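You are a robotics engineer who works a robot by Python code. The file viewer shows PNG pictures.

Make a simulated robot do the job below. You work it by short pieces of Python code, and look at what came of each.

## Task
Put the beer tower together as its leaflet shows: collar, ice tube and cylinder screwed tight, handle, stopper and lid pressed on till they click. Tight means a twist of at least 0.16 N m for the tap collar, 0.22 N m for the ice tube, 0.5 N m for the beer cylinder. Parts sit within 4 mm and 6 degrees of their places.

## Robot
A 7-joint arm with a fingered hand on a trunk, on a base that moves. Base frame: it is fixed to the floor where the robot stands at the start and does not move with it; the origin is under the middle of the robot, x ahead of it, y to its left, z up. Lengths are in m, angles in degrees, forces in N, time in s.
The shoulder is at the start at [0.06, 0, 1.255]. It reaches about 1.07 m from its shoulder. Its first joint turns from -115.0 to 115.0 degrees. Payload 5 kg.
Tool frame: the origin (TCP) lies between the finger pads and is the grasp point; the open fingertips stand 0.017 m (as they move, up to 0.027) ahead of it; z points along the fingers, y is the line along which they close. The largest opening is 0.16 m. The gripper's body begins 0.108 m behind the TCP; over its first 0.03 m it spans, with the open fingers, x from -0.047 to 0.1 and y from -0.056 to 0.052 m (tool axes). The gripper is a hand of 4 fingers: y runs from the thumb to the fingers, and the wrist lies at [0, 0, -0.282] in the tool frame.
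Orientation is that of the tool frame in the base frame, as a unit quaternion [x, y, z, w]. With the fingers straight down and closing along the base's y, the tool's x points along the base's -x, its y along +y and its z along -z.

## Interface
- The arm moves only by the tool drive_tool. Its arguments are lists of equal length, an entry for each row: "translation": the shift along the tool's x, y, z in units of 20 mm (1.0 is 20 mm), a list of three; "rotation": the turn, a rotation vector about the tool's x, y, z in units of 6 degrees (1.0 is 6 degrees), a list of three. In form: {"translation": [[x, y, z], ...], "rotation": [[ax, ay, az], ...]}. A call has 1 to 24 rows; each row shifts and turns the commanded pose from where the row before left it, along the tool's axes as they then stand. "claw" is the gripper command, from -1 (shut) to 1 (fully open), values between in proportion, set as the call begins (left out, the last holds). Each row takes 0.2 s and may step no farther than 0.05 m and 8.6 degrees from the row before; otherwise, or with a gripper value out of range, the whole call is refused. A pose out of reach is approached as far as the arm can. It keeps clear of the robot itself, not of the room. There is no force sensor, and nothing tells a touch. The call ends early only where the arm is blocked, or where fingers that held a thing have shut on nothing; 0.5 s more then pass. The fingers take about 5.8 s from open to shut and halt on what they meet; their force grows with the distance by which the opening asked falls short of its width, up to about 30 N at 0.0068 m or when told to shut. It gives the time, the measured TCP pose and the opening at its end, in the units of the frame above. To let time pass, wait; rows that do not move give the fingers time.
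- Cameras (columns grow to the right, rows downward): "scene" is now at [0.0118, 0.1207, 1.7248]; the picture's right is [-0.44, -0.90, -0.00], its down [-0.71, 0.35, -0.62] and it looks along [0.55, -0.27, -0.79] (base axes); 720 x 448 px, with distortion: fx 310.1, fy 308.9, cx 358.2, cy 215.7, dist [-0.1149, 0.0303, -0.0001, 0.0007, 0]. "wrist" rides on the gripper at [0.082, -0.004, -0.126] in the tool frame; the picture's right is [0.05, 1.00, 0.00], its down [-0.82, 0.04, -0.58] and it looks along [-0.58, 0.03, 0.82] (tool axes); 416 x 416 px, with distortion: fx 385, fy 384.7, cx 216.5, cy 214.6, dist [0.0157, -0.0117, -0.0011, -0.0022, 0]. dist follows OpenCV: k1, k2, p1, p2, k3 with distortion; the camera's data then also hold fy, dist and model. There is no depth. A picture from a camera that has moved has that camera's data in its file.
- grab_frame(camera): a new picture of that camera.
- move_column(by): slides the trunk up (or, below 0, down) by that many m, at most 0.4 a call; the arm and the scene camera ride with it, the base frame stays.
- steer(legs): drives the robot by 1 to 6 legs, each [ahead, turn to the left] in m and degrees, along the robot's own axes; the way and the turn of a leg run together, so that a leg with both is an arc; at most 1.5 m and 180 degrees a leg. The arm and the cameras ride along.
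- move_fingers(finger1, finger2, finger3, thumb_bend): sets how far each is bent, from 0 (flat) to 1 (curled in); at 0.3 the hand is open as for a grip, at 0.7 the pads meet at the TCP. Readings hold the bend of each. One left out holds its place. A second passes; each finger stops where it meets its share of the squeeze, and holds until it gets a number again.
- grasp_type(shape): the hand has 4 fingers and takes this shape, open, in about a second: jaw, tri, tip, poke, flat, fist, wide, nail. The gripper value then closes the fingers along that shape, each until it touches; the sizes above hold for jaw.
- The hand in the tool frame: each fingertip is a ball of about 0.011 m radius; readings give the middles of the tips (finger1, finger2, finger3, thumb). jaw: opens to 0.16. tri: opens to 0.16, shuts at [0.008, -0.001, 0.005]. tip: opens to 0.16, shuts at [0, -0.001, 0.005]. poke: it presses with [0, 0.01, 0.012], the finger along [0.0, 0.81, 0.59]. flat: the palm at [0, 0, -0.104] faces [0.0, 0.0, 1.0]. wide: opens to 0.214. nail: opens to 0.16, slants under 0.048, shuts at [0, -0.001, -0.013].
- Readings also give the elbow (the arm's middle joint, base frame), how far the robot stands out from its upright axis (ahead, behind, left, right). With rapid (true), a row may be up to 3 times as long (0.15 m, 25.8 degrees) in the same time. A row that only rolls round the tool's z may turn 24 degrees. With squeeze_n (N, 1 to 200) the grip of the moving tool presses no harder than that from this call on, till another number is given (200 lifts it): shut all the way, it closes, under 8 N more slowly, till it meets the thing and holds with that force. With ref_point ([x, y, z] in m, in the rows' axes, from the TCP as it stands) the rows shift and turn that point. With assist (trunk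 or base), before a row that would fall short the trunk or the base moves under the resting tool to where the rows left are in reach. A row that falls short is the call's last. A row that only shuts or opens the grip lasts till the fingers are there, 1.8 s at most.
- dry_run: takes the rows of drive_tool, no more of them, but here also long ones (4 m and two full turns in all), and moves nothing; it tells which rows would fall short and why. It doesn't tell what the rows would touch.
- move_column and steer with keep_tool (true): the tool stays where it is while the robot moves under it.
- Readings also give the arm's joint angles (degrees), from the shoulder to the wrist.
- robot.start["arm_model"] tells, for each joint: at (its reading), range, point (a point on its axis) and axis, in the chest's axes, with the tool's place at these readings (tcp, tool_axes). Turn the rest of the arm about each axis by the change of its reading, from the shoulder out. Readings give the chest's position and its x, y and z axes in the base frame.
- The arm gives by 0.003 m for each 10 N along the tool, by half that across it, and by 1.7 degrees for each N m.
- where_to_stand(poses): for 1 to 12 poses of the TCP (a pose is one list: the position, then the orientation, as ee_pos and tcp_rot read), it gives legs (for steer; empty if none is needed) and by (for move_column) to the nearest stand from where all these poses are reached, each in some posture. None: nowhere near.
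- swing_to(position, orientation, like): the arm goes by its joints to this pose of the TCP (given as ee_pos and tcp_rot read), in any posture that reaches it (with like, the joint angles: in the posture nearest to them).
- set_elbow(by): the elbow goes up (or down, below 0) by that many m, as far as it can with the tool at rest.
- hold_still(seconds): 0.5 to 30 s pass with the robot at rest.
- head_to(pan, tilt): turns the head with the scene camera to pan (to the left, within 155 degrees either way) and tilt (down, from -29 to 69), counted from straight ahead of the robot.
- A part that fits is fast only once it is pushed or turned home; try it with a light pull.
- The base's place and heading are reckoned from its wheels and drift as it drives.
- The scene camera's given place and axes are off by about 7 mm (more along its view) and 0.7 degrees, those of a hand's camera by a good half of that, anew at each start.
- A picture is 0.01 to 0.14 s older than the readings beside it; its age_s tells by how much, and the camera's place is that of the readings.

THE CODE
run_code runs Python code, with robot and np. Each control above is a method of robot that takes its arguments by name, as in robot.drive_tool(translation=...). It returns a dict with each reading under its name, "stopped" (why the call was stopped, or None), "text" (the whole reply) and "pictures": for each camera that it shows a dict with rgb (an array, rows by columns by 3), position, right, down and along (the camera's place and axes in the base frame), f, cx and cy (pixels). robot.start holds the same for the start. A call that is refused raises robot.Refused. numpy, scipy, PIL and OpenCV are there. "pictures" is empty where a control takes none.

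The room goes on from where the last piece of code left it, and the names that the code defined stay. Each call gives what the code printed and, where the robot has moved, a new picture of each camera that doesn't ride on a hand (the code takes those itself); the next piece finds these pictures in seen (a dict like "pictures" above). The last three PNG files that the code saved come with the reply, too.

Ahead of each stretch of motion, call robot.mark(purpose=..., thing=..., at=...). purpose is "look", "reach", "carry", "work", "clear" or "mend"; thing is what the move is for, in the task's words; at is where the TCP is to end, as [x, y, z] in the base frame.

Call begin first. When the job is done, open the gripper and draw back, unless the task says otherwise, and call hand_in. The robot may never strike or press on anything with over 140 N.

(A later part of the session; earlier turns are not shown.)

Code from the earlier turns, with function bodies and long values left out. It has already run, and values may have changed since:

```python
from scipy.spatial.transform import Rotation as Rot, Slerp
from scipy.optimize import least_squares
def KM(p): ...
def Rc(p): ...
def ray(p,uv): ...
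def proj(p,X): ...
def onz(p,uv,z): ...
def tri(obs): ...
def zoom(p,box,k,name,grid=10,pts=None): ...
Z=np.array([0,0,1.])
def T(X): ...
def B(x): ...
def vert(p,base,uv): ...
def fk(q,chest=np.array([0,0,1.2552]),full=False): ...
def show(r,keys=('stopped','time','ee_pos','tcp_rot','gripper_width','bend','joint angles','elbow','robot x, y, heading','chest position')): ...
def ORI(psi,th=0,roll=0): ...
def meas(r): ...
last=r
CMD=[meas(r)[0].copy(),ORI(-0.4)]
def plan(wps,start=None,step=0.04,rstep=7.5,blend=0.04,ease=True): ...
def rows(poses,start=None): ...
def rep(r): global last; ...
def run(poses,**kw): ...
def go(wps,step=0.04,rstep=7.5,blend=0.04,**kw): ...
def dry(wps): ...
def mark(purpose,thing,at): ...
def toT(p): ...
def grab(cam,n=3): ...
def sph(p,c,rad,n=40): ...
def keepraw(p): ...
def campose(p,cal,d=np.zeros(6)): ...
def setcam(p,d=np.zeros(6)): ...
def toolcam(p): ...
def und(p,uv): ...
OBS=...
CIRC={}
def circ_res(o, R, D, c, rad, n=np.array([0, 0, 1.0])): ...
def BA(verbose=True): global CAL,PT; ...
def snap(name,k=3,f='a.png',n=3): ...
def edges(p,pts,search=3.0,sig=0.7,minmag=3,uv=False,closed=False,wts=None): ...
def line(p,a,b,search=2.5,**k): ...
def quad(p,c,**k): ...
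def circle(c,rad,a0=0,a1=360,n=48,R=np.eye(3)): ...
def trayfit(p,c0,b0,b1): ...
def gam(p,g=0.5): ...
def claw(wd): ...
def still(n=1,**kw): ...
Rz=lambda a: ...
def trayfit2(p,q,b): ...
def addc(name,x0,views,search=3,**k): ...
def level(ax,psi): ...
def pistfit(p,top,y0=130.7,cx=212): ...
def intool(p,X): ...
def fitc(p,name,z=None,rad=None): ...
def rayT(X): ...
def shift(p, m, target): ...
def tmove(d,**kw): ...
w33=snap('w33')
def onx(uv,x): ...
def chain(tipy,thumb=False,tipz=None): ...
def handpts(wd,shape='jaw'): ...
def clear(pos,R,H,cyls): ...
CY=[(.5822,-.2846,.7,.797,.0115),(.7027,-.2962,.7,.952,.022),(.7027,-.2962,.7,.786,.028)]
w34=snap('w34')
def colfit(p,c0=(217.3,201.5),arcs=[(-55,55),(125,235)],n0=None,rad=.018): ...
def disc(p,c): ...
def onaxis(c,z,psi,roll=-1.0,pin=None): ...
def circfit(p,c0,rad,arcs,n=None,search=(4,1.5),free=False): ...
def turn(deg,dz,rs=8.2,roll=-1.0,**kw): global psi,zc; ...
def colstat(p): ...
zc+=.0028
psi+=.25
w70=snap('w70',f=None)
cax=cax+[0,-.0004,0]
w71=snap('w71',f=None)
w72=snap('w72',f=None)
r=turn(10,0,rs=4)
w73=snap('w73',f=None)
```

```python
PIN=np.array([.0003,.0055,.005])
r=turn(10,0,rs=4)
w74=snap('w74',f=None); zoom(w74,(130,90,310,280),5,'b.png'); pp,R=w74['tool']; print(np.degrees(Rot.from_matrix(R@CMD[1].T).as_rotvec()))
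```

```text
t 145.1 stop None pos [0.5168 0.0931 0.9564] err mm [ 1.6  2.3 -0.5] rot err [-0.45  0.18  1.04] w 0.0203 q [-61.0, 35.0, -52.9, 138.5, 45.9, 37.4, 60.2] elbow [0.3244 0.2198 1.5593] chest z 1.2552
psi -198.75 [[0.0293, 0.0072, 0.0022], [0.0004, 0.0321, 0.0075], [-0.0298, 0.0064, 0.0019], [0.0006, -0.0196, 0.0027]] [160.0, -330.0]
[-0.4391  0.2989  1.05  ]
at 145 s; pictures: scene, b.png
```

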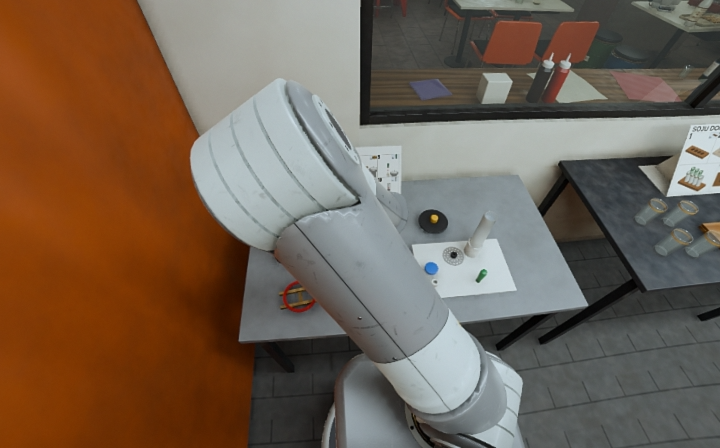

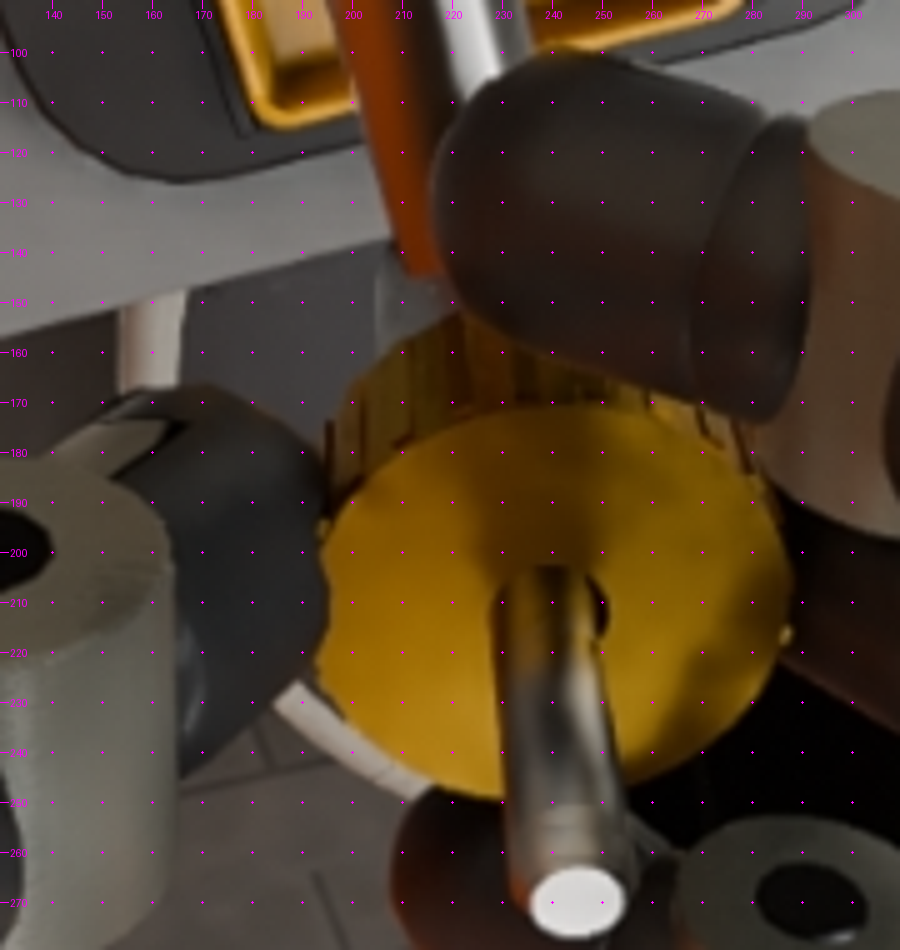

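```python
mark('clear','tap collar',CMD[0]+[0,0,.07])
r=robot.grasp_type(shape='tip'); rep(r)
w75=snap('w75',2,f='b.png')
print(w75['tool'][0]-CMD[0],np.degrees(Rot.from_matrix(w75['tool'][1]@CMD[1].T).as_rotvec()))
for ps_ in(90,105,120,135): print(ps_,clear(np.array([.5822,-.2846,.785]),ORI(ps_),handpts(.04,'tip'),CY[1:]),clear(np.array([.5822,-.2846,.88]),ORI(ps_),handpts(.08,'tip'),CY[1:]))
```

```text
t 146.0 stop None pos [0.5166 0.0911 0.957 ] err mm [1.4 0.3 0.1] rot err [-0.11  0.08  0.21] w 0.1601 q [-60.7, 34.9, -53.0, 138.5, 46.2, 37.5, 60.3] elbow [0.3227 0.2197 1.5569] chest z 1.2536
[0.002  0.0013 0.0005] [-0.2404  0.1     0.2474]
90 [0.0172 0.0383] [0.0091 0.0867]
105 [0.0247 0.0421] [0.0187 0.089 ]
120 [0.0381 0.0497] [0.0349 0.0939]
135 [0.0299 0.0592] [0.0535 0.1011]
at 146 s; pictures: scene, b.png
```

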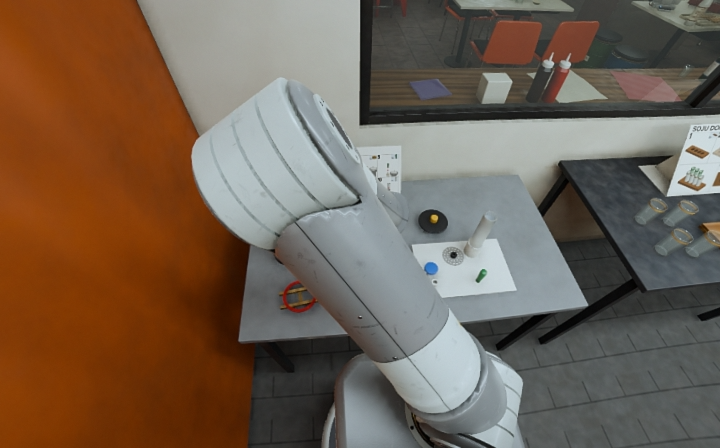

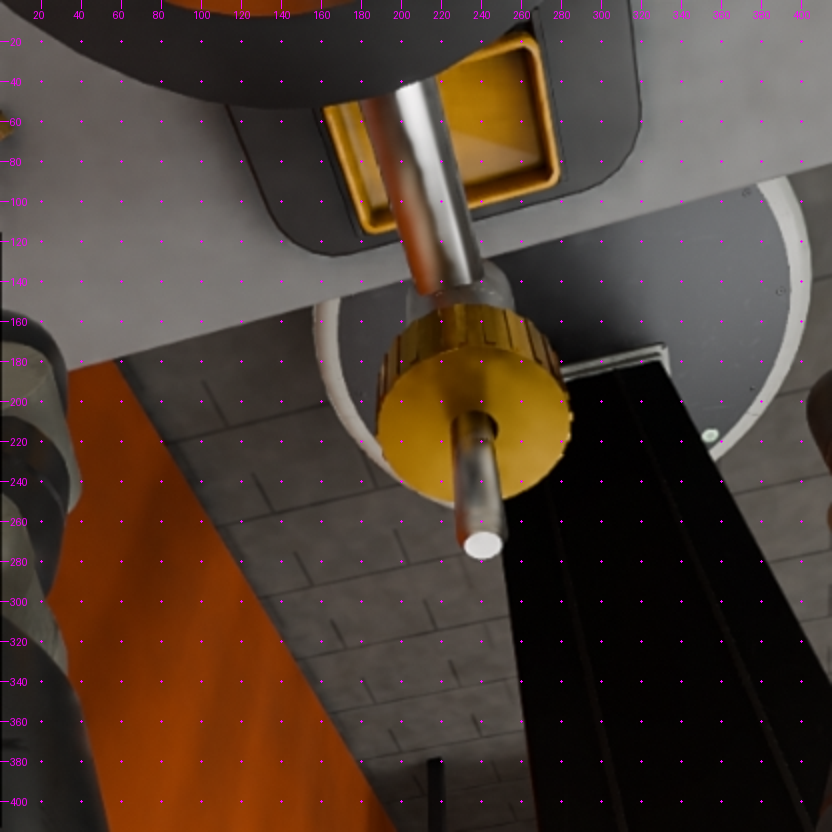

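```python
CMD[0]=CMD[0]+[.0012,.0006,.0003]; CMD[1]=Rz(.15)@CMD[1]
mark('reach','tap handle',(.5822,-.2846,.785))
Rh=ORI(122,0,-2)
path=plan([(CMD[0]+[0,-.005,.085],ORI(155)),((.53,-.08,1.035),ORI(140)),((.565,-.275,.94),Rh),((.5815,-.285,.835),Rh)],step=.045,blend=.035)
print(len(path),np.array([clear(p,R,handpts(max(.04,.16-i*.0055),'tip'),CY[1:]+[(.5136,.086,.9,.992,.005),(.634,.085,.9,.98,.05)]) for i,(p,R) in enumerate(path)]).min(0))
r=run(path,claw=claw(.04),squeeze_n=10); print(r['fingertips'])
w76=snap('w76',2); zoom(w76,(170,70,270,220),7,'b.png',grid=5)
```

```text
14 [0.0366 0.0584 0.0523 0.046 ]
t 149.3 stop None pos [ 0.5798 -0.2866  0.8333] err mm [-1.7 -1.6 -1.7] rot err [0.13 0.01 0.13] w 0.0413 q [0.8, 64.2, -44.2, 106.1, 54.0, 48.2, 50.3] elbow [ 0.5382 -0.0113  1.3961] chest z 1.2536
[[0.0297, 0.1225, -0.0123], [-0.0007, 0.0294, 0.0063], [-0.0298, 0.1251, -0.0147], [-0.0001, -0.0329, 0.0039]]
at 149 s; pictures: scene, a.png, b.png
```

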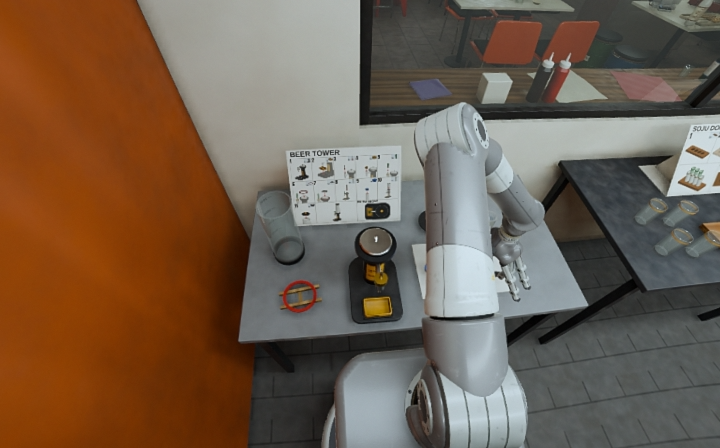

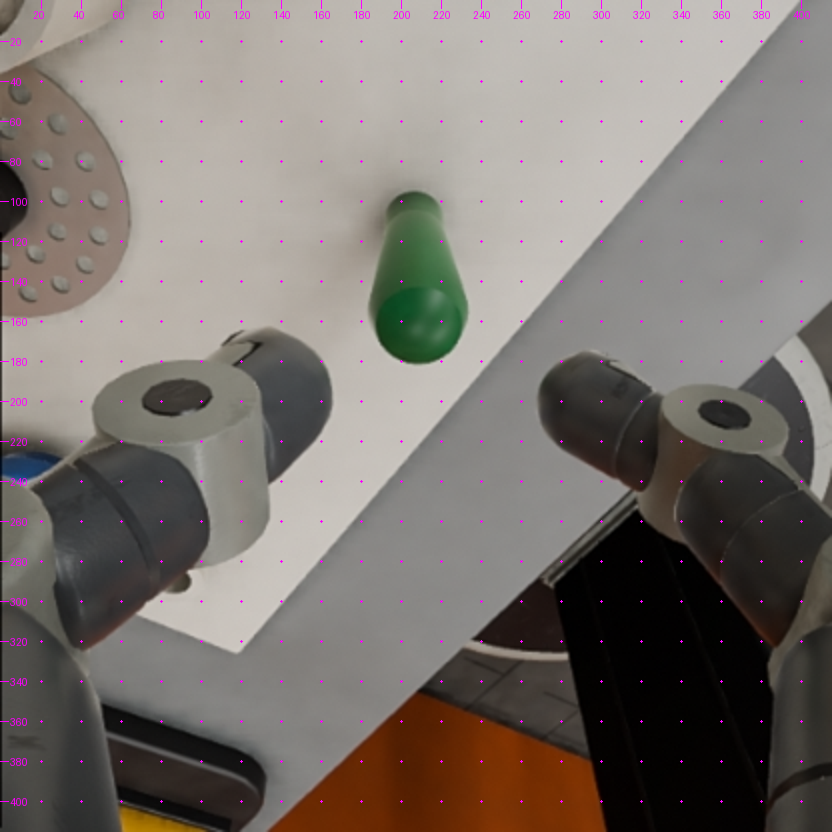

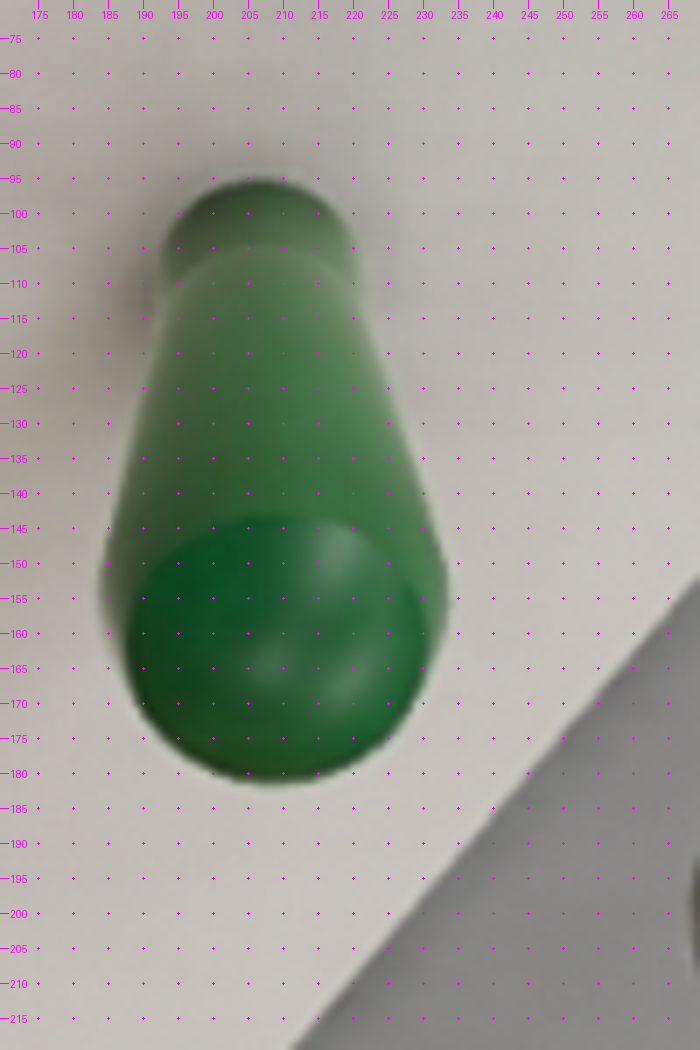

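```python
c=onz(w76,(209,162),.797); print(c); addc('hcap',[*c,.0103],{'w76':[(0,355)]})
c=onz(w34,(345.5,86),.797); print(c); addc('hcap',[*c,.0103],{'w34':[(0,355)]},search=4)
c=onz(w76,(206.3,107.5),.730); print(c); addc('hbase',[*c,.0085],{'w76':[(225,380)]})
c=onz(w34,(306.5,27),.730); print(c); addc('hbase',[*c,.0085],{'w34':[(150,290)]},search=4)
c=onz(w33,(174.7,157),.730); addc('hbase',[*c,.0085],{'w33':[(20,170)]})
OBS['matNL']['w76']=(118,326)
BA(False)
print(PT['matNL'],PT['htop'],w76['tool'][0]-CMD[0])
hc=CIRC['hcap']['x0']; x=vert(w76,hc[:3],(208.6,153.5)); print('widest',x,np.linalg.norm(onz(w76,(183.5,153),x[2])-onz(w76,(233.7,154),x[2]))/2)
```

```text
[ 0.5826 -0.2833  0.797 ]
hcap w76 [ 0.5823 -0.283   0.797   0.0101] 42 44 rms 0.29
[ 0.5818 -0.2834  0.797 ]
hcap w34 [ 0.5822 -0.2833  0.797   0.0101] 44 44 rms 0.17
[ 0.5839 -0.2847  0.73  ]
hbase w76 [ 0.5831 -0.2838  0.73    0.0086] 19 19 rms 0.08
[ 0.5807 -0.2843  0.73  ]
hbase w34 [ 0.5814 -0.2841  0.73    0.0089] 17 17 rms 0.07
hbase w33 [ 0.5821 -0.2832  0.73    0.0082] 18 18 rms 0.07
CAL mm [-1.1616 -1.1901  3.3616] +- [0.3727 0.3895 0.5466] deg [ 0.426   0.1554 -0.1575] +- [0.0742 0.0732 0.0699] rad [0.0101 0.0124]
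big res {('lidknob', 'W1'): 0.9}
phold [ 0.5833 -0.1242  0.7499  0.0075] [0.3 0.4 1.1 0.1]
stop [ 0.637  -0.1229  0.7517  0.0239] [0.5 0.5 1.3 0.2]
tapI [0.5134 0.0858 0.9555 0.0073] [0.3 0.5 1.1 0.1]
tapO [0.5133 0.0858 0.9554 0.013 ] [0.3 0.5 1.  0.1]
col [ 0.632  -0.3248  0.746   0.0179] [0.5 0.4 1.  0.1]
colH [ 0.6319 -0.3248  0.7463  0.0043] [0.5 0.4 1.  0.1]
hcap [ 0.5819 -0.2839  0.7985  0.01  ] [0.3 0.4 0.8 0.1]
hbase [ 0.5819 -0.2839  0.7293  0.0088] [0.4 0.3 1.1 0.2]
[ 0.5341 -0.0746  0.7282] [ 0.5822 -0.2841  0.7972] [-0.0018 -0.0009 -0.0004]
widest [ 0.5819 -0.2839  0.7889] 0.012019690041333929
at 149 s; pictures: none, as the robot has not moved
```

```python
CMD[0]=CMD[0]+[-.0015,-.001,-.0007]
ph=np.array([.5819,-.2839,.785])-Rh@[0,-.0008,.005]
r=go([(ph+[0,0,.025],Rh),(ph,Rh)],step=.015,blend=.008,claw=claw(.034))
w77=snap('w77',f=None); zoom(w77,(150,100,290,270),6,'a.png')
addc('hcap',CIRC['hcap']['x0'],{'w77':[(0,355)]},search=4); addc('hbase',CIRC['hbase']['x0'],{'w77':[(235,370)]})
BA(False); print(intool(w77,CIRC['hcap']['x0'][:3]-[0,0,.0135]))
```

```text
t 150.5 stop None pos [ 0.5822 -0.2836  0.7914] err mm [0.8 0.6 1.4] rot err [-0.01 -0.06  0.06] w 0.0347 q [2.6, 68.7, -41.0, 103.5, 58.5, 45.1, 49.6] elbow [ 0.5448 -0.0186  1.3667] chest z 1.2535
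hcap w77 [ 0.5818 -0.2841  0.7985  0.0099] 39 42 rms 0.29
hbase w77 [ 0.5818 -0.284   0.7293  0.0087] 16 16 rms 0.08
CAL mm [-1.1997 -1.2205  3.3086] +- [0.348  0.3874 0.5381] deg [ 0.4201  0.1584 -0.1468] +- [0.0733 0.0706 0.067 ] rad [0.0101 0.0124]
big res {('lidknob', 'W1'): 0.9}
phold [ 0.5833 -0.1242  0.7499  0.0075] [0.3 0.4 1.1 0.1]
stop [ 0.637  -0.1229  0.7516  0.0239] [0.5 0.5 1.3 0.2]
tapI [0.5134 0.0857 0.9555 0.0073] [0.3 0.5 1.1 0.1]
tapO [0.5133 0.0858 0.9554 0.013 ] [0.3 0.5 1.  0.1]
col [ 0.6319 -0.3248  0.746   0.0179] [0.5 0.3 0.9 0.1]
colH [ 0.6318 -0.3249  0.7463  0.0043] [0.5 0.3 1.  0.1]
hcap [ 0.5818 -0.2839  0.7983  0.0099] [0.3 0.3 0.7 0.1]
hbase [ 0.5818 -0.2839  0.7293  0.0088] [0.3 0.3 1.  0.2]
[0.     0.0001 0.0067]
at 150 s; pictures: scene, a.png
```

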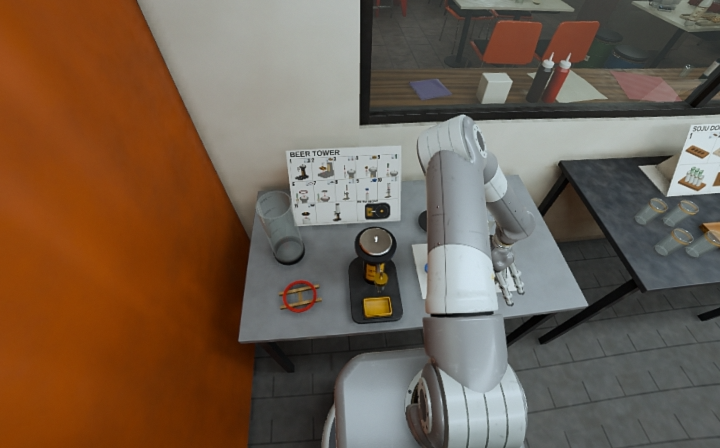

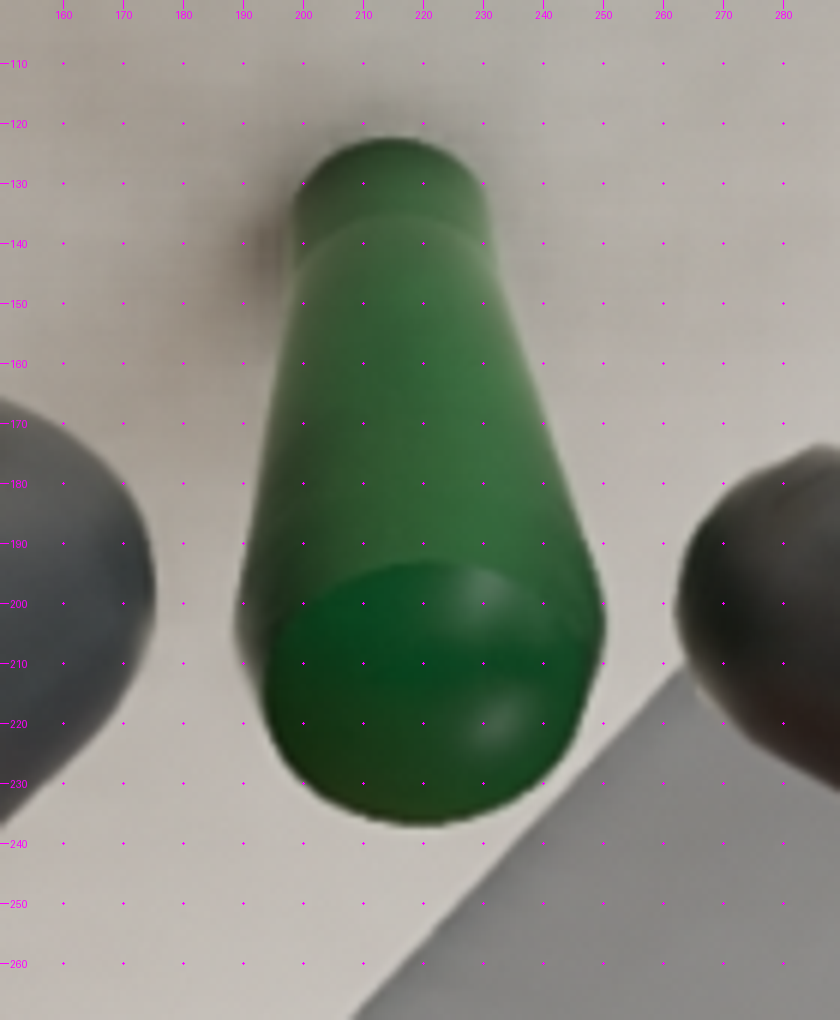

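```python
p1=CMD[0]+[0,0,-.003]
r=run([(p1,Rh)]*6,claw=-1,squeeze_n=18); print(r['fingertips'])
def handlefit(p,x0):
    tc=toolcam(p); x=np.array(x0,float)
    def geo(y):
        a=np.array([y[3],y[4],1]);a/=np.linalg.norm(a); return y[:3],y[:3]+a*.069,a
    for sr in(6,3,1.5):
        c,b,a=geo(x); R=Rot.align_vectors([a],[Z])[0].as_matrix()
        D1=und(p,edges(tc,circle(c,.0099,0,355,40,R),sr)); D2=und(p,edges(tc,circle(b,.0088,-70,70,24,R),sr))
        def f(y):
            c,b,a=geo(y); return np.r_[circ_res(tc['position'],Rc(tc),D1,c,.0099,a),circ_res(tc['position'],Rc(tc),D2,b,.0088,a),(c[0]+a[0]*.015)/.0002]
        so=least_squares(f,x,x_scale=1e-3,loss='soft_l1',f_scale=.4); x=so.x
    c,b,a=geo(x); print('cap',c*1e3,'base',b*1e3,'tilt',np.degrees(x[3:]),'med',np.median(np.abs(so.fun)).round(2)); return x,b,a
hx,hb_,ha=handlefit(w77,[0,0,-.007,0,-.035])
w78=snap('w78',f=None); hx,hb_,ha=handlefit(w78,hx-[0,0,.003,0,0])
mark('carry','tap handle',(.5136,.0864,1.03))
r=go([(CMD[0]+[0,0,.04],Rh)],step=.02); print(r['fingertips'])
w79=snap('w79',f=None); zoom(w79,(150,100,290,270),6,'a.png'); hx,hb_,ha=handlefit(w79,hx)
```

```text
t 152.2 stop None pos [ 0.5813 -0.2831  0.7885] err mm [-0.   1.1  1.5] rot err [-0.01 -0.06  0.06] w 0.018 q [2.8, 69.1, -40.8, 103.2, 58.7, 44.9, 49.6] elbow [ 0.5467 -0.0242  1.3659] chest z 1.2535
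[[0.0305, 0.1063, -0.0009], [0.0, 0.0195, 0.0057], [-0.0302, 0.1068, -0.001], [-0.0005, -0.0207, 0.0037]]
cap [ 0.0376  0.58   -6.7781] base [-0.1531 -1.823  62.1798] tilt [-0.1585 -1.9966] med 0.09
cap [ -0.2196   0.4633 -11.5655] base [-0.3636 -2.1414 57.3851] tilt [-0.1197 -2.1644] med 0.15
t 153.1 stop None pos [ 0.5803 -0.2836  0.8281] err mm [-1.   0.6  1.1] rot err [-0.12 -0.03  0.06] w 0.018 q [0.4, 65.1, -44.2, 106.0, 55.4, 47.9, 49.8] elbow [ 0.5408 -0.0047  1.3927] chest z 1.2535
[[0.0297, 0.0987, 0.0036], [0.0, 0.0195, 0.0057], [-0.0301, 0.1028, 0.0008], [-0.0005, -0.0207, 0.0037]]
cap [ -0.1276   0.5037 -11.7649] base [-0.2765 -2.1894 57.1823] tilt [-0.1238 -2.238 ] med 0.13
at 153 s; pictures: scene, a.png
```

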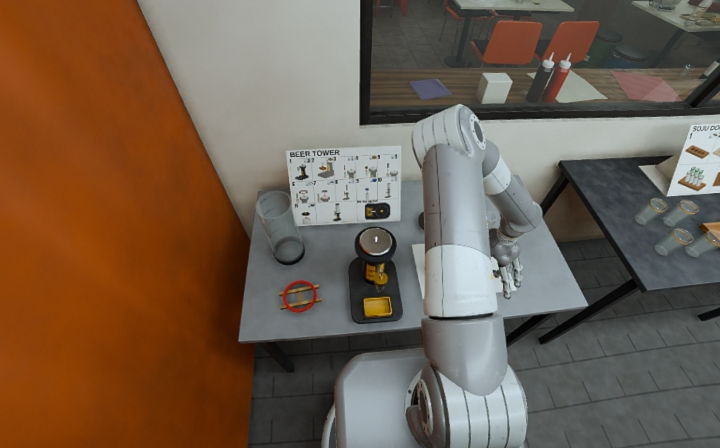

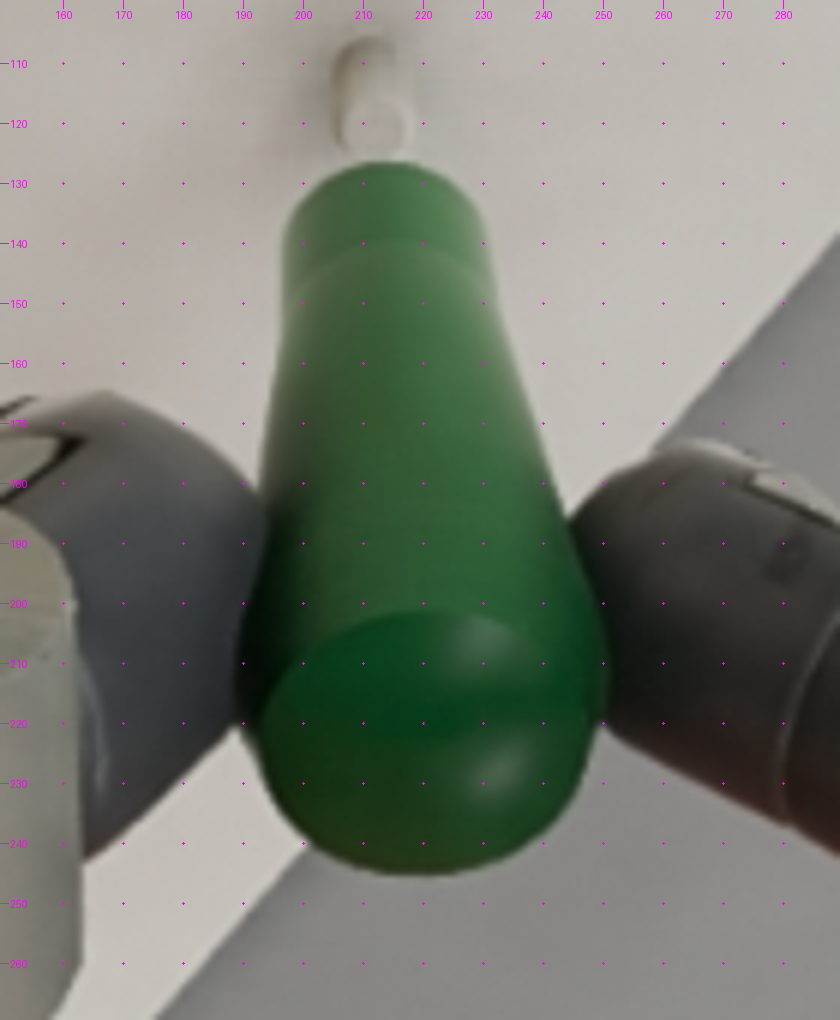

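```python
CMD[0]=CMD[0]+[0,.0005,.001]
Rh=level(ha,122); stem=np.array([.5136,.0864,.9911])
tgt=stem+[0,0,.022]-Rh@hb_
path=plan([((.565,-.27,.96),Rh),((.53,-.06,1.085),Rh),(tgt+[0,-.02,.012],Rh),(tgt,Rh)],step=.045,blend=.05)
r=run(path)
w80=snap('w80',f=None); zoom(w80,(160,60,280,260),6,'a.png',grid=5); hx,hb_,ha=handlefit(w80,hx)
```

```text
t 156.2 stop None pos [0.5149 0.0857 1.0706] err mm [ 1.2 -0.6  0.3] rot err [ 0.03 -0.03 -0.03] w 0.0178 q [-85.3, 32.3, -84.8, 135.7, 24.9, 60.0, 103.1] elbow [0.2328 0.2317 1.5803] chest z 1.2553
cap [ -0.0624   0.4735 -11.8415] base [-0.1505 -2.0819 57.1111] tilt [-0.0731 -2.1233] med 0.15
at 156 s; pictures: scene, a.png
```

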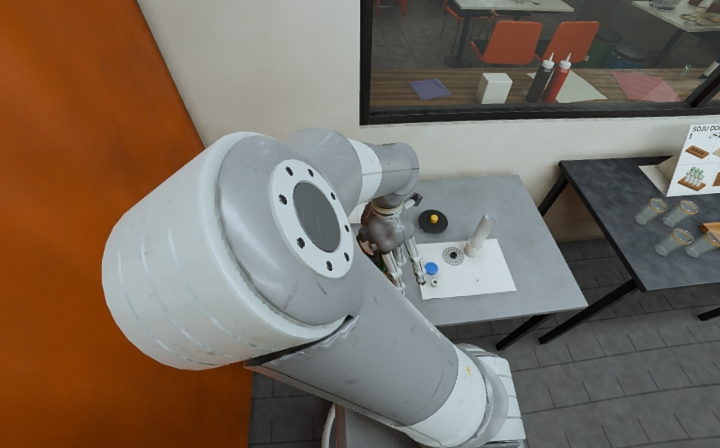

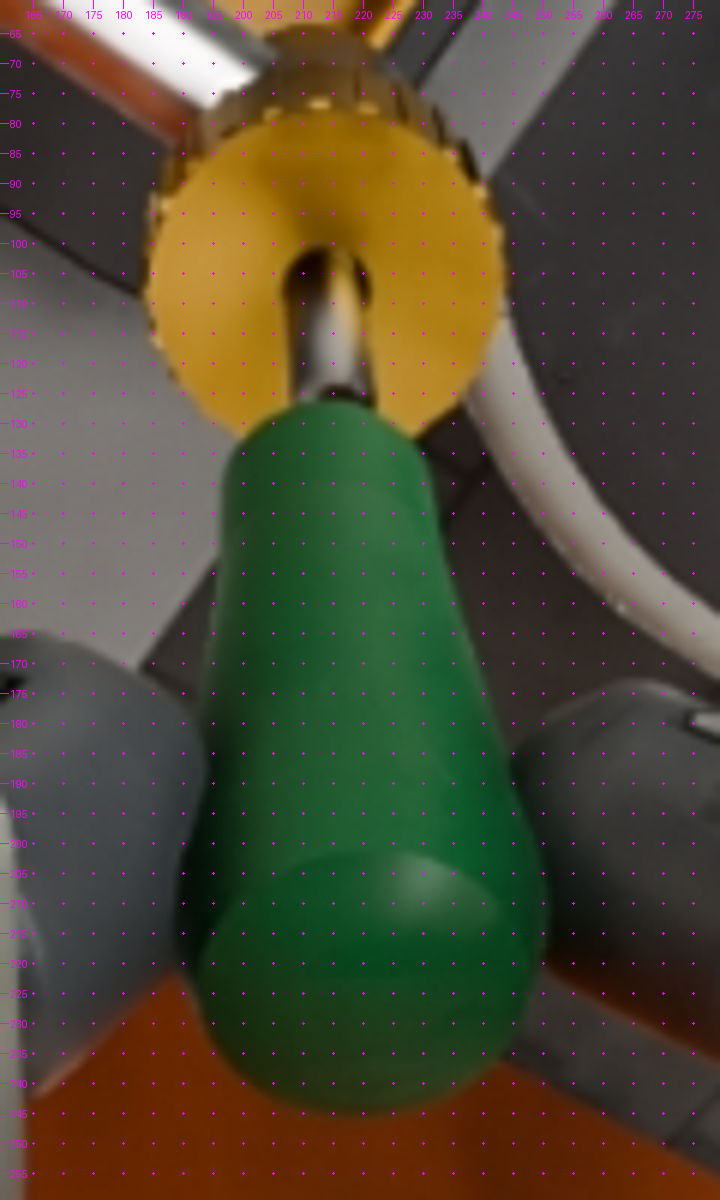

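```python
def fitz(p,c0,rad,z,arcs,search=(3,1.5),**k):
    x=np.r_[c0[:2],rad]
    for sr in search:
        e=np.vstack([edges(p,circle([x[0],x[1],z],x[2],a,b,max(5,int((b-a)/6))),sr,**k) for a,b in arcs]); D=und(p,e)
        so=least_squares(lambda y:circ_res(p['position'],Rc(p),D,np.array([y[0],y[1],z]),y[2]),x,x_scale=1e-3,loss='soft_l1',f_scale=.4); x=so.x
    print('fitz',x,len(e),np.median(np.abs(so.fun)).round(2)); return np.array([x[0],x[1],z])
st=onz(w80,(215.3,128.2),.9911); ch=fitz(w80,onz(w80,(213.8,107.3),.961),.0045,.961,[(200,400)],search=(2,1.5)); co=fitz(w80,ch,.018,.961,[(160,440)])
pp,R=w80['tool']; print(st,ch,co,'handle base',pp+R@hb_,pp-CMD[0])
dst=st-ch
r=go([(CMD[0]+(st+[0,0,.003]-(pp+R@hb_)),CMD[1])],step=.007)
w81=snap('w81',f=None); zoom(w81,(160,70,280,200),8,'a.png',grid=5)
ch=fitz(w81,ch,.0045,.961,[(200,400)],search=(2.5,1.5)); co2=fitz(w81,ch,.018,.961,[(180,420)])
pp,R=w81['tool']; print('stem - base',(ch+dst-(pp+R@hb_))*1e3,(co2+st-co-(pp+R@hb_))*1e3)
```

```text
fitz [0.5133 0.0852 0.0046] 33 0.07
fitz [0.5134 0.0851 0.0182] 46 0.26
[0.5133 0.086  0.9911] [0.5133 0.0852 0.961 ] [0.5134 0.0851 0.961 ] handle base [0.5152 0.0861 1.0129] [ 0.0018 -0.0001 -0.0003]
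t 157.4 stop None pos [0.5129 0.0867 1.0502] err mm [ 1.1  0.4 -1.4] rot err [ 0.14 -0.06  0.05] w 0.0178 q [-82.1, 33.2, -80.9, 136.8, 28.7, 57.2, 101.7] elbow [0.246  0.235  1.5777] chest z 1.2552
fitz [0.5143 0.084  0.0037] 32 0.11
fitz [0.5134 0.0836 0.0179] 40 0.16
stem - base [ 1.1468  0.1234 -2.4287] [ 0.0841 -0.1275 -2.4287]
at 157 s; pictures: scene, a.png
```

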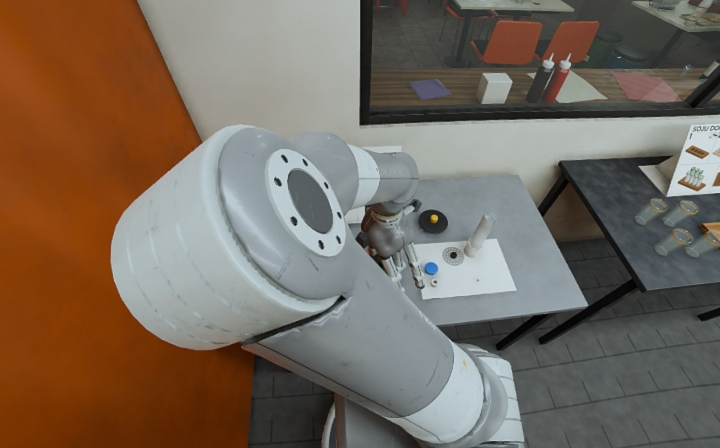

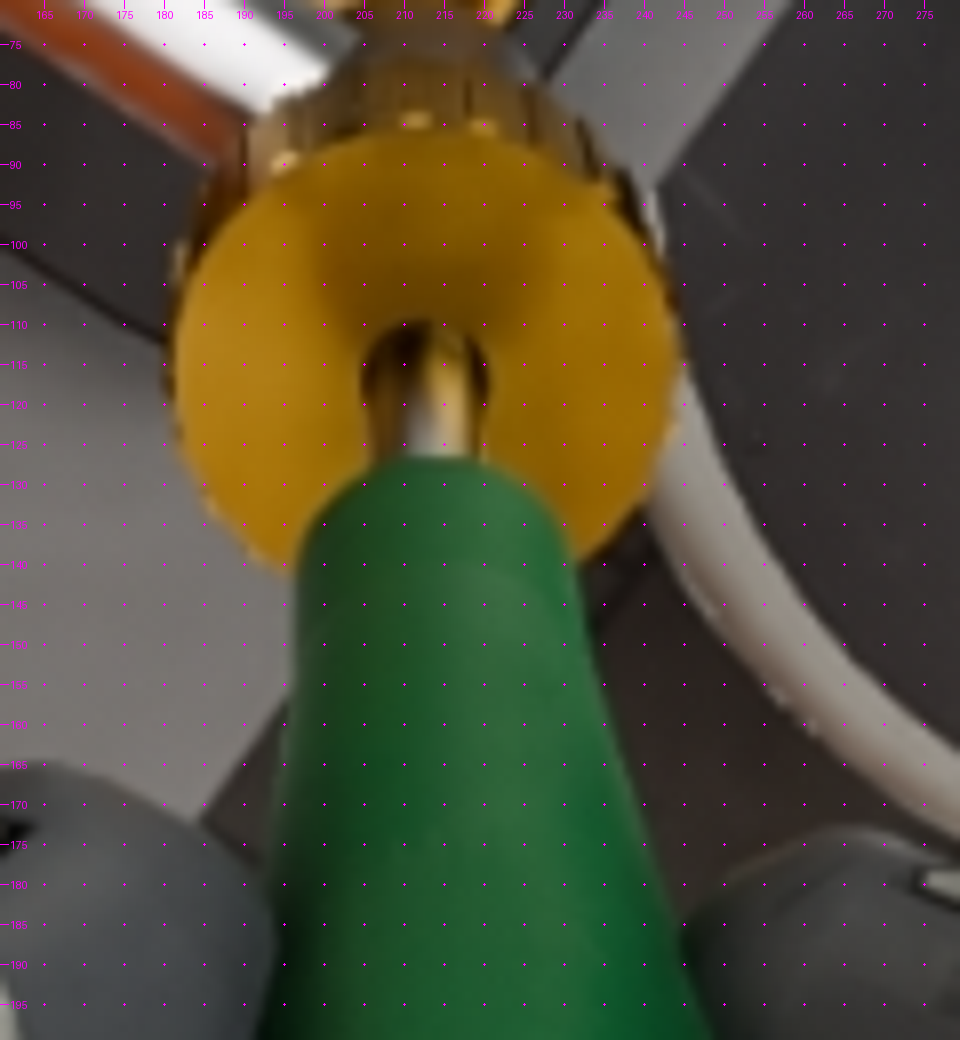

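```python
mark('work','tap handle',CMD[0]-[0,0,.02])
r=go([(CMD[0]-[0,0,.010],CMD[1])],step=.003)
def hstat(nm):
    global hx,hb_,ha
    p=snap(nm,f=None); zoom(p,(160,70,280,260),6,'a.png',grid=5); hx,hb_,ha=handlefit(p,hx); pp,R=p['tool']; print('base world',pp+R@hb_,'tool-cmd',(pp-CMD[0])*1e3,last['fingertips'][1::2]); return p
w82=hstat('w82')
```

```text
t 158.6 stop None pos [0.5141 0.0863 1.0415] err mm [ 2.3  0.1 -0.1] rot err [0.07 0.09 0.05] w 0.0178 q [-80.2, 33.9, -78.6, 137.0, 30.8, 55.9, 100.9] elbow [0.2542 0.2392 1.5712] chest z 1.2552
cap [ -0.0535   0.4772 -11.8431] base [-0.1094 -2.1286 57.1076] tilt [-0.0464 -2.1653] med 0.13
base world [0.5132 0.0858 0.9859] tool-cmd [ 1.4404 -0.4259  1.5067] [[0.0, 0.0195, 0.0057], [-0.0005, -0.0207, 0.0037]]
at 159 s; pictures: scene, a.png
```

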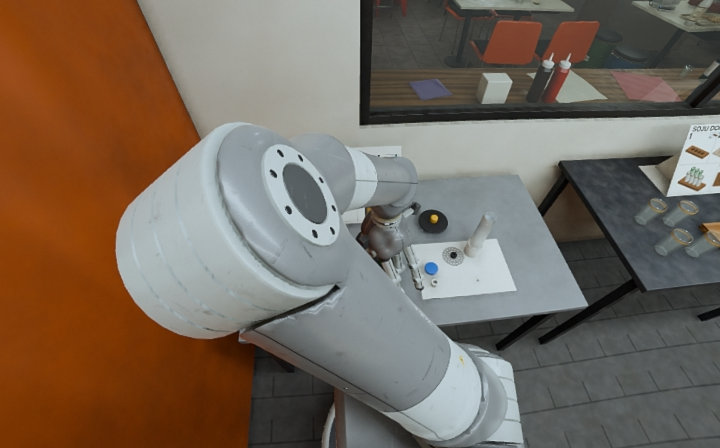

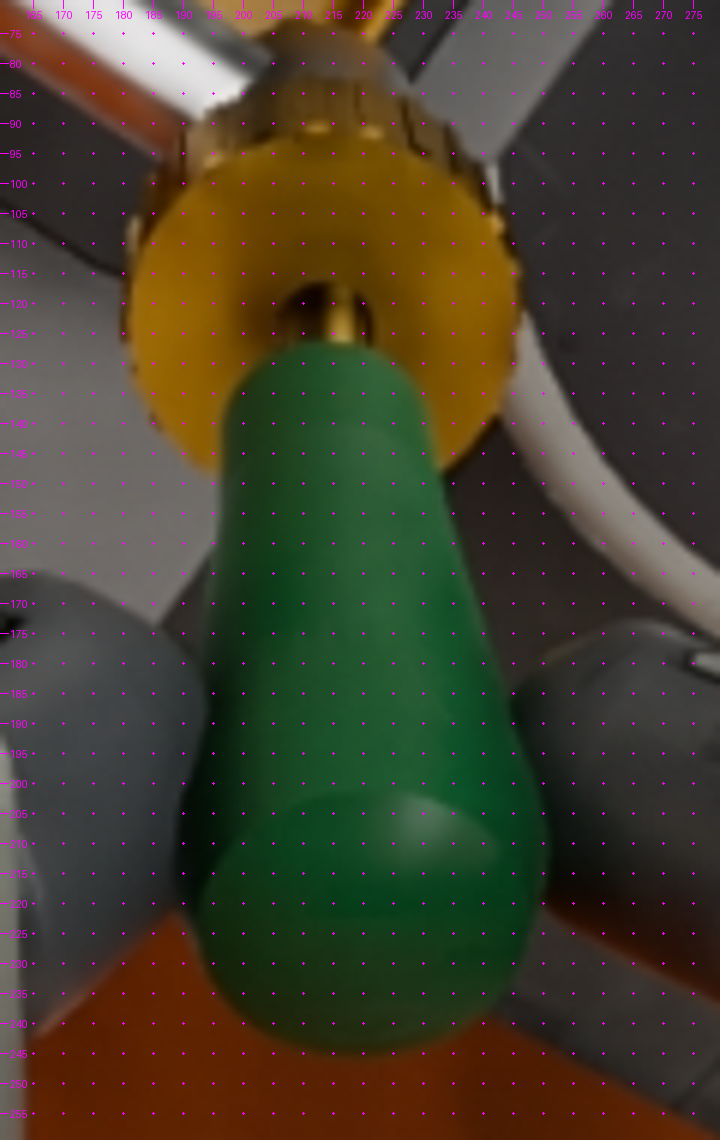

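```python
r=go([(CMD[0]-[0,0,.013],CMD[1])],step=.003,squeeze_n=28)
w83=hstat('w83')
```

```text
t 160.1 stop None pos [0.5147 0.087  1.033 ] err mm [2.9 0.7 4.4] rot err [ 0.14 -0.06 -0.03] w 0.0181 q [-78.4, 34.6, -76.4, 137.2, 32.9, 54.7, 100.0] elbow [0.2632 0.2405 1.5689] chest z 1.2554
cap [ -0.0914   0.5381 -12.8879] base [ 0.0726 -1.2849 56.0878] tilt [ 0.1362 -1.5143] med 0.11
base world [0.5131 0.0849 0.9769] tool-cmd [ 1.9131 -0.8899  4.4651] [[0.0003, 0.0185, 0.0051], [-0.0001, -0.0199, 0.0023]]
at 160 s; pictures: scene, a.png
```

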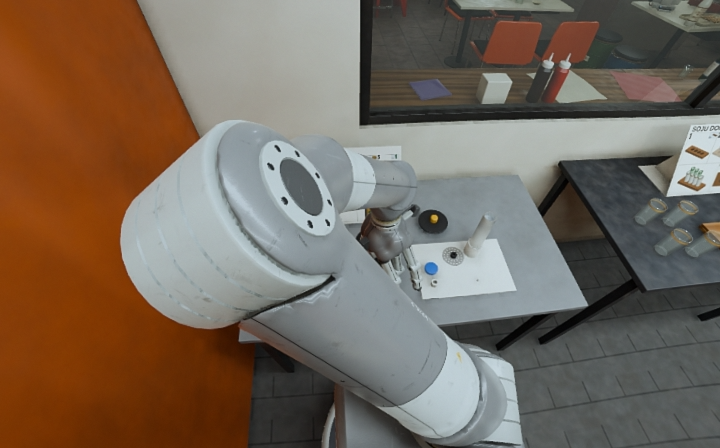

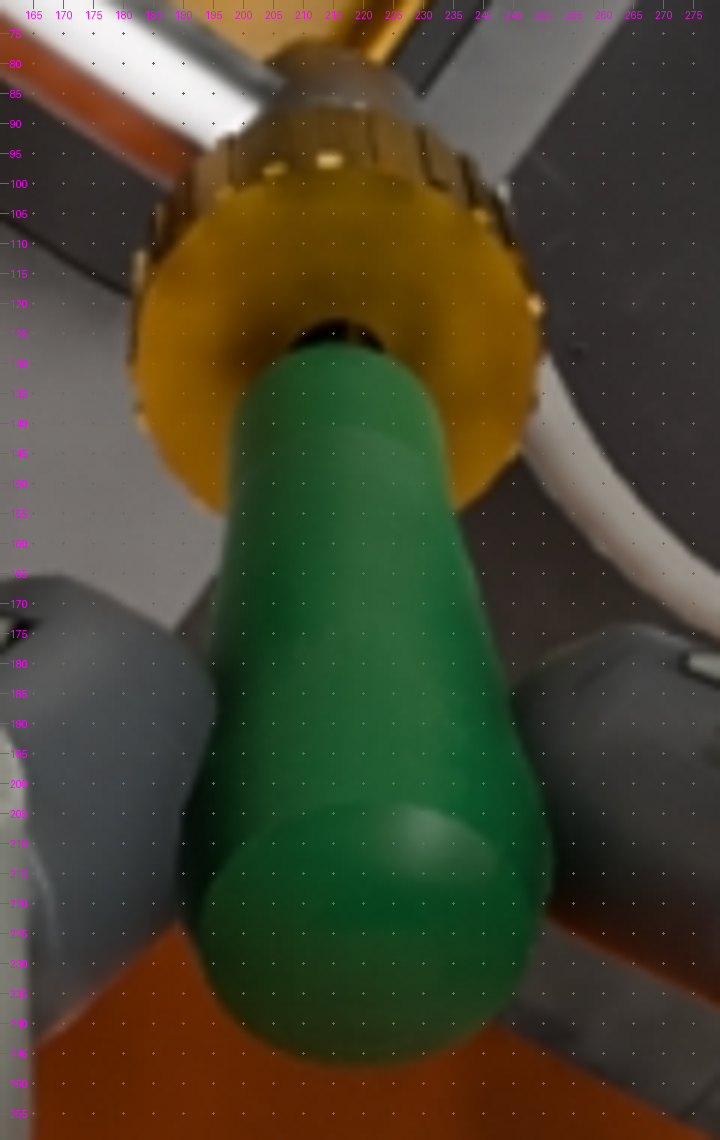

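```python
r=go([(CMD[0]-[0,0,.0055],CMD[1])],step=.002)
w84=hstat('w84')
```

```text
t 161.0 stop None pos [0.5145 0.0864 1.0319] err mm [2.7 0.2 8.8] rot err [ 0.22 -0.2  -0.11] w 0.0198 q [-78.2, 34.7, -76.1, 137.2, 33.3, 54.4, 99.9] elbow [0.261  0.2396 1.5677] chest z 1.2558
cap [ -0.0822   1.0959 -13.865 ] base [ 0.0361 -0.8218 55.1082] tilt [ 0.0983 -1.5931] med 0.12
base world [0.5131 0.0869 0.976 ] tool-cmd [2.1111 1.2479 7.9986] [[0.0004, 0.0188, 0.0052], [-0.0001, -0.0199, 0.0023]]
at 161 s; pictures: scene, a.png
```

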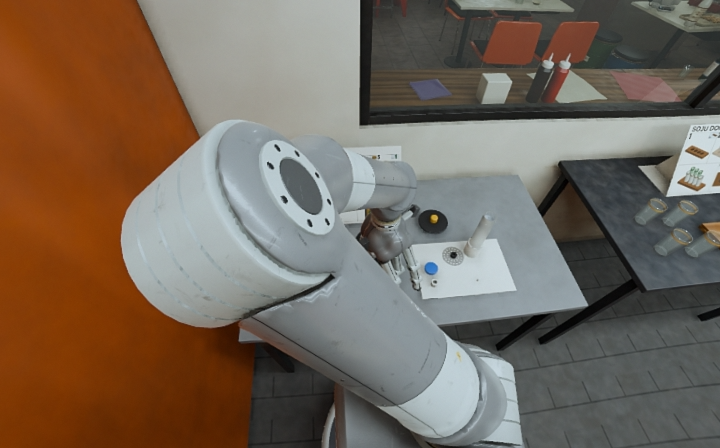

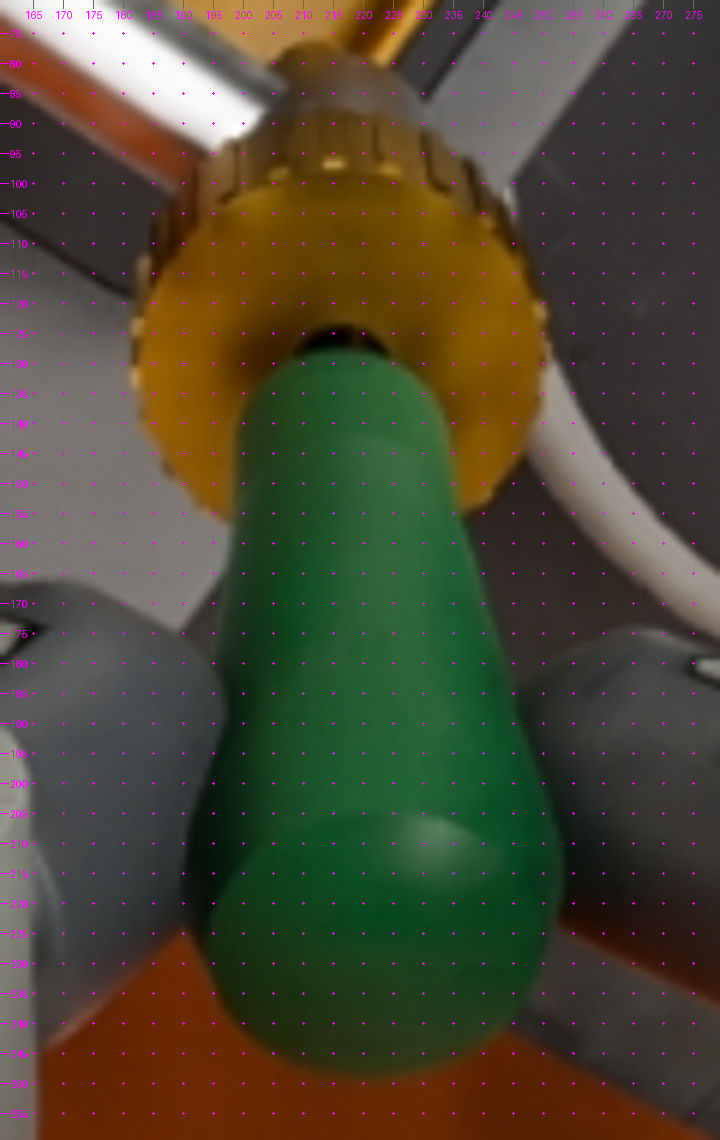

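```python
r=go([(CMD[0]+[-.0005,0,.0115],CMD[1])],step=.003)
w85=hstat('w85')
```

```text
t 162.4 stop None pos [0.514  0.086  1.0345] err mm [ 2.7 -0.3 -0.1] rot err [ 0.04 -0.02  0.22] w 0.0193 q [-79.1, 34.4, -77.1, 137.3, 32.3, 55.0, 100.3] elbow [0.2572 0.2419 1.5719] chest z 1.2547
cap [ -0.1288   0.657  -12.6396] base [ 0.2547 -1.2177 56.3339] tilt [ 0.3186 -1.5572] med 0.11
base world [0.513  0.0859 0.9789] tool-cmd [2.2851 0.4229 0.6385] [[-0.0003, 0.0178, 0.0058], [-0.0001, -0.0199, 0.0023]]
at 162 s; pictures: scene, a.png
```

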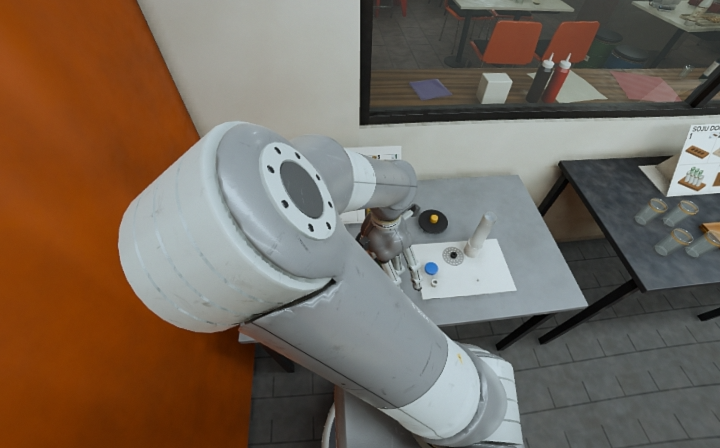

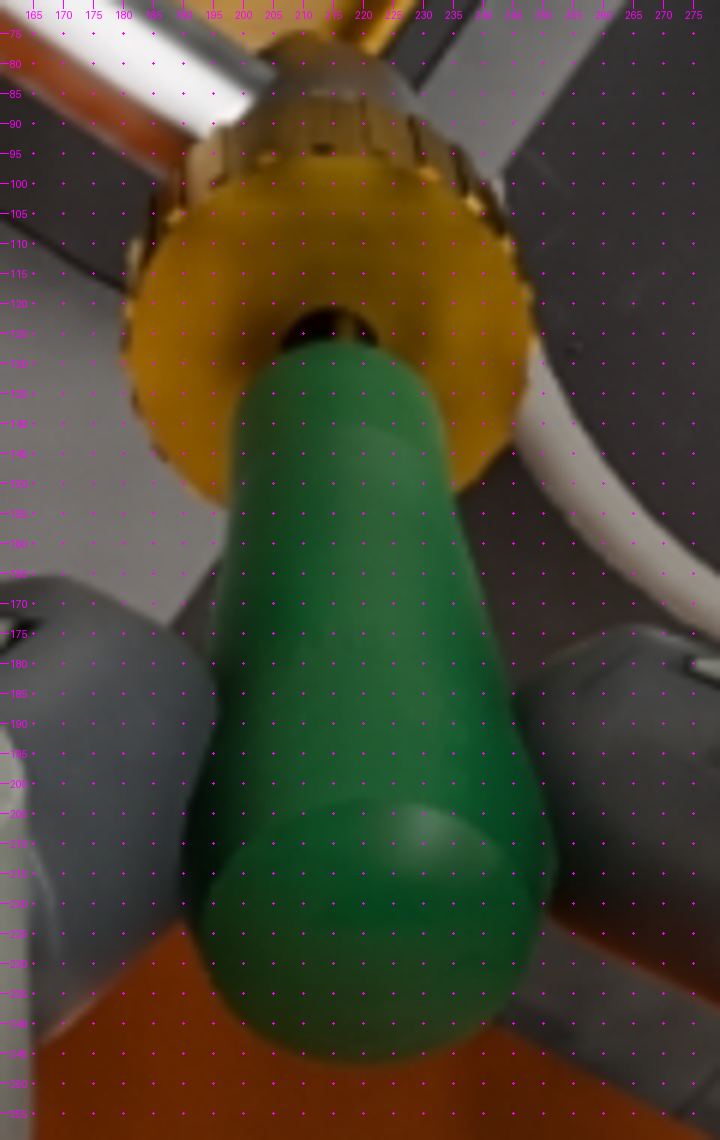

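```python
r=go([(CMD[0]+[0,0,.0095],CMD[1])],step=.003)
w86=hstat('w86')
```

```text
t 163.6 stop None pos [0.5124 0.0867 1.0445] err mm [1.1 0.4 0.4] rot err [ 0.04 -0.02  0.13] w 0.0192 q [-80.8, 33.8, -79.1, 137.0, 30.4, 56.3, 101.1] elbow [0.2517 0.2384 1.5738] chest z 1.2548
cap [ -0.0648   0.8532 -12.6346] base [-0.1821 -1.4013 56.3285] tilt [-0.0975 -1.8731] med 0.16
base world [0.5123 0.0856 0.9862] tool-cmd [ 1.7804 -0.344  -1.507 ] [[0.0004, 0.0196, 0.005], [-0.0001, -0.0199, 0.0023]]
at 164 s; pictures: scene, a.png
```

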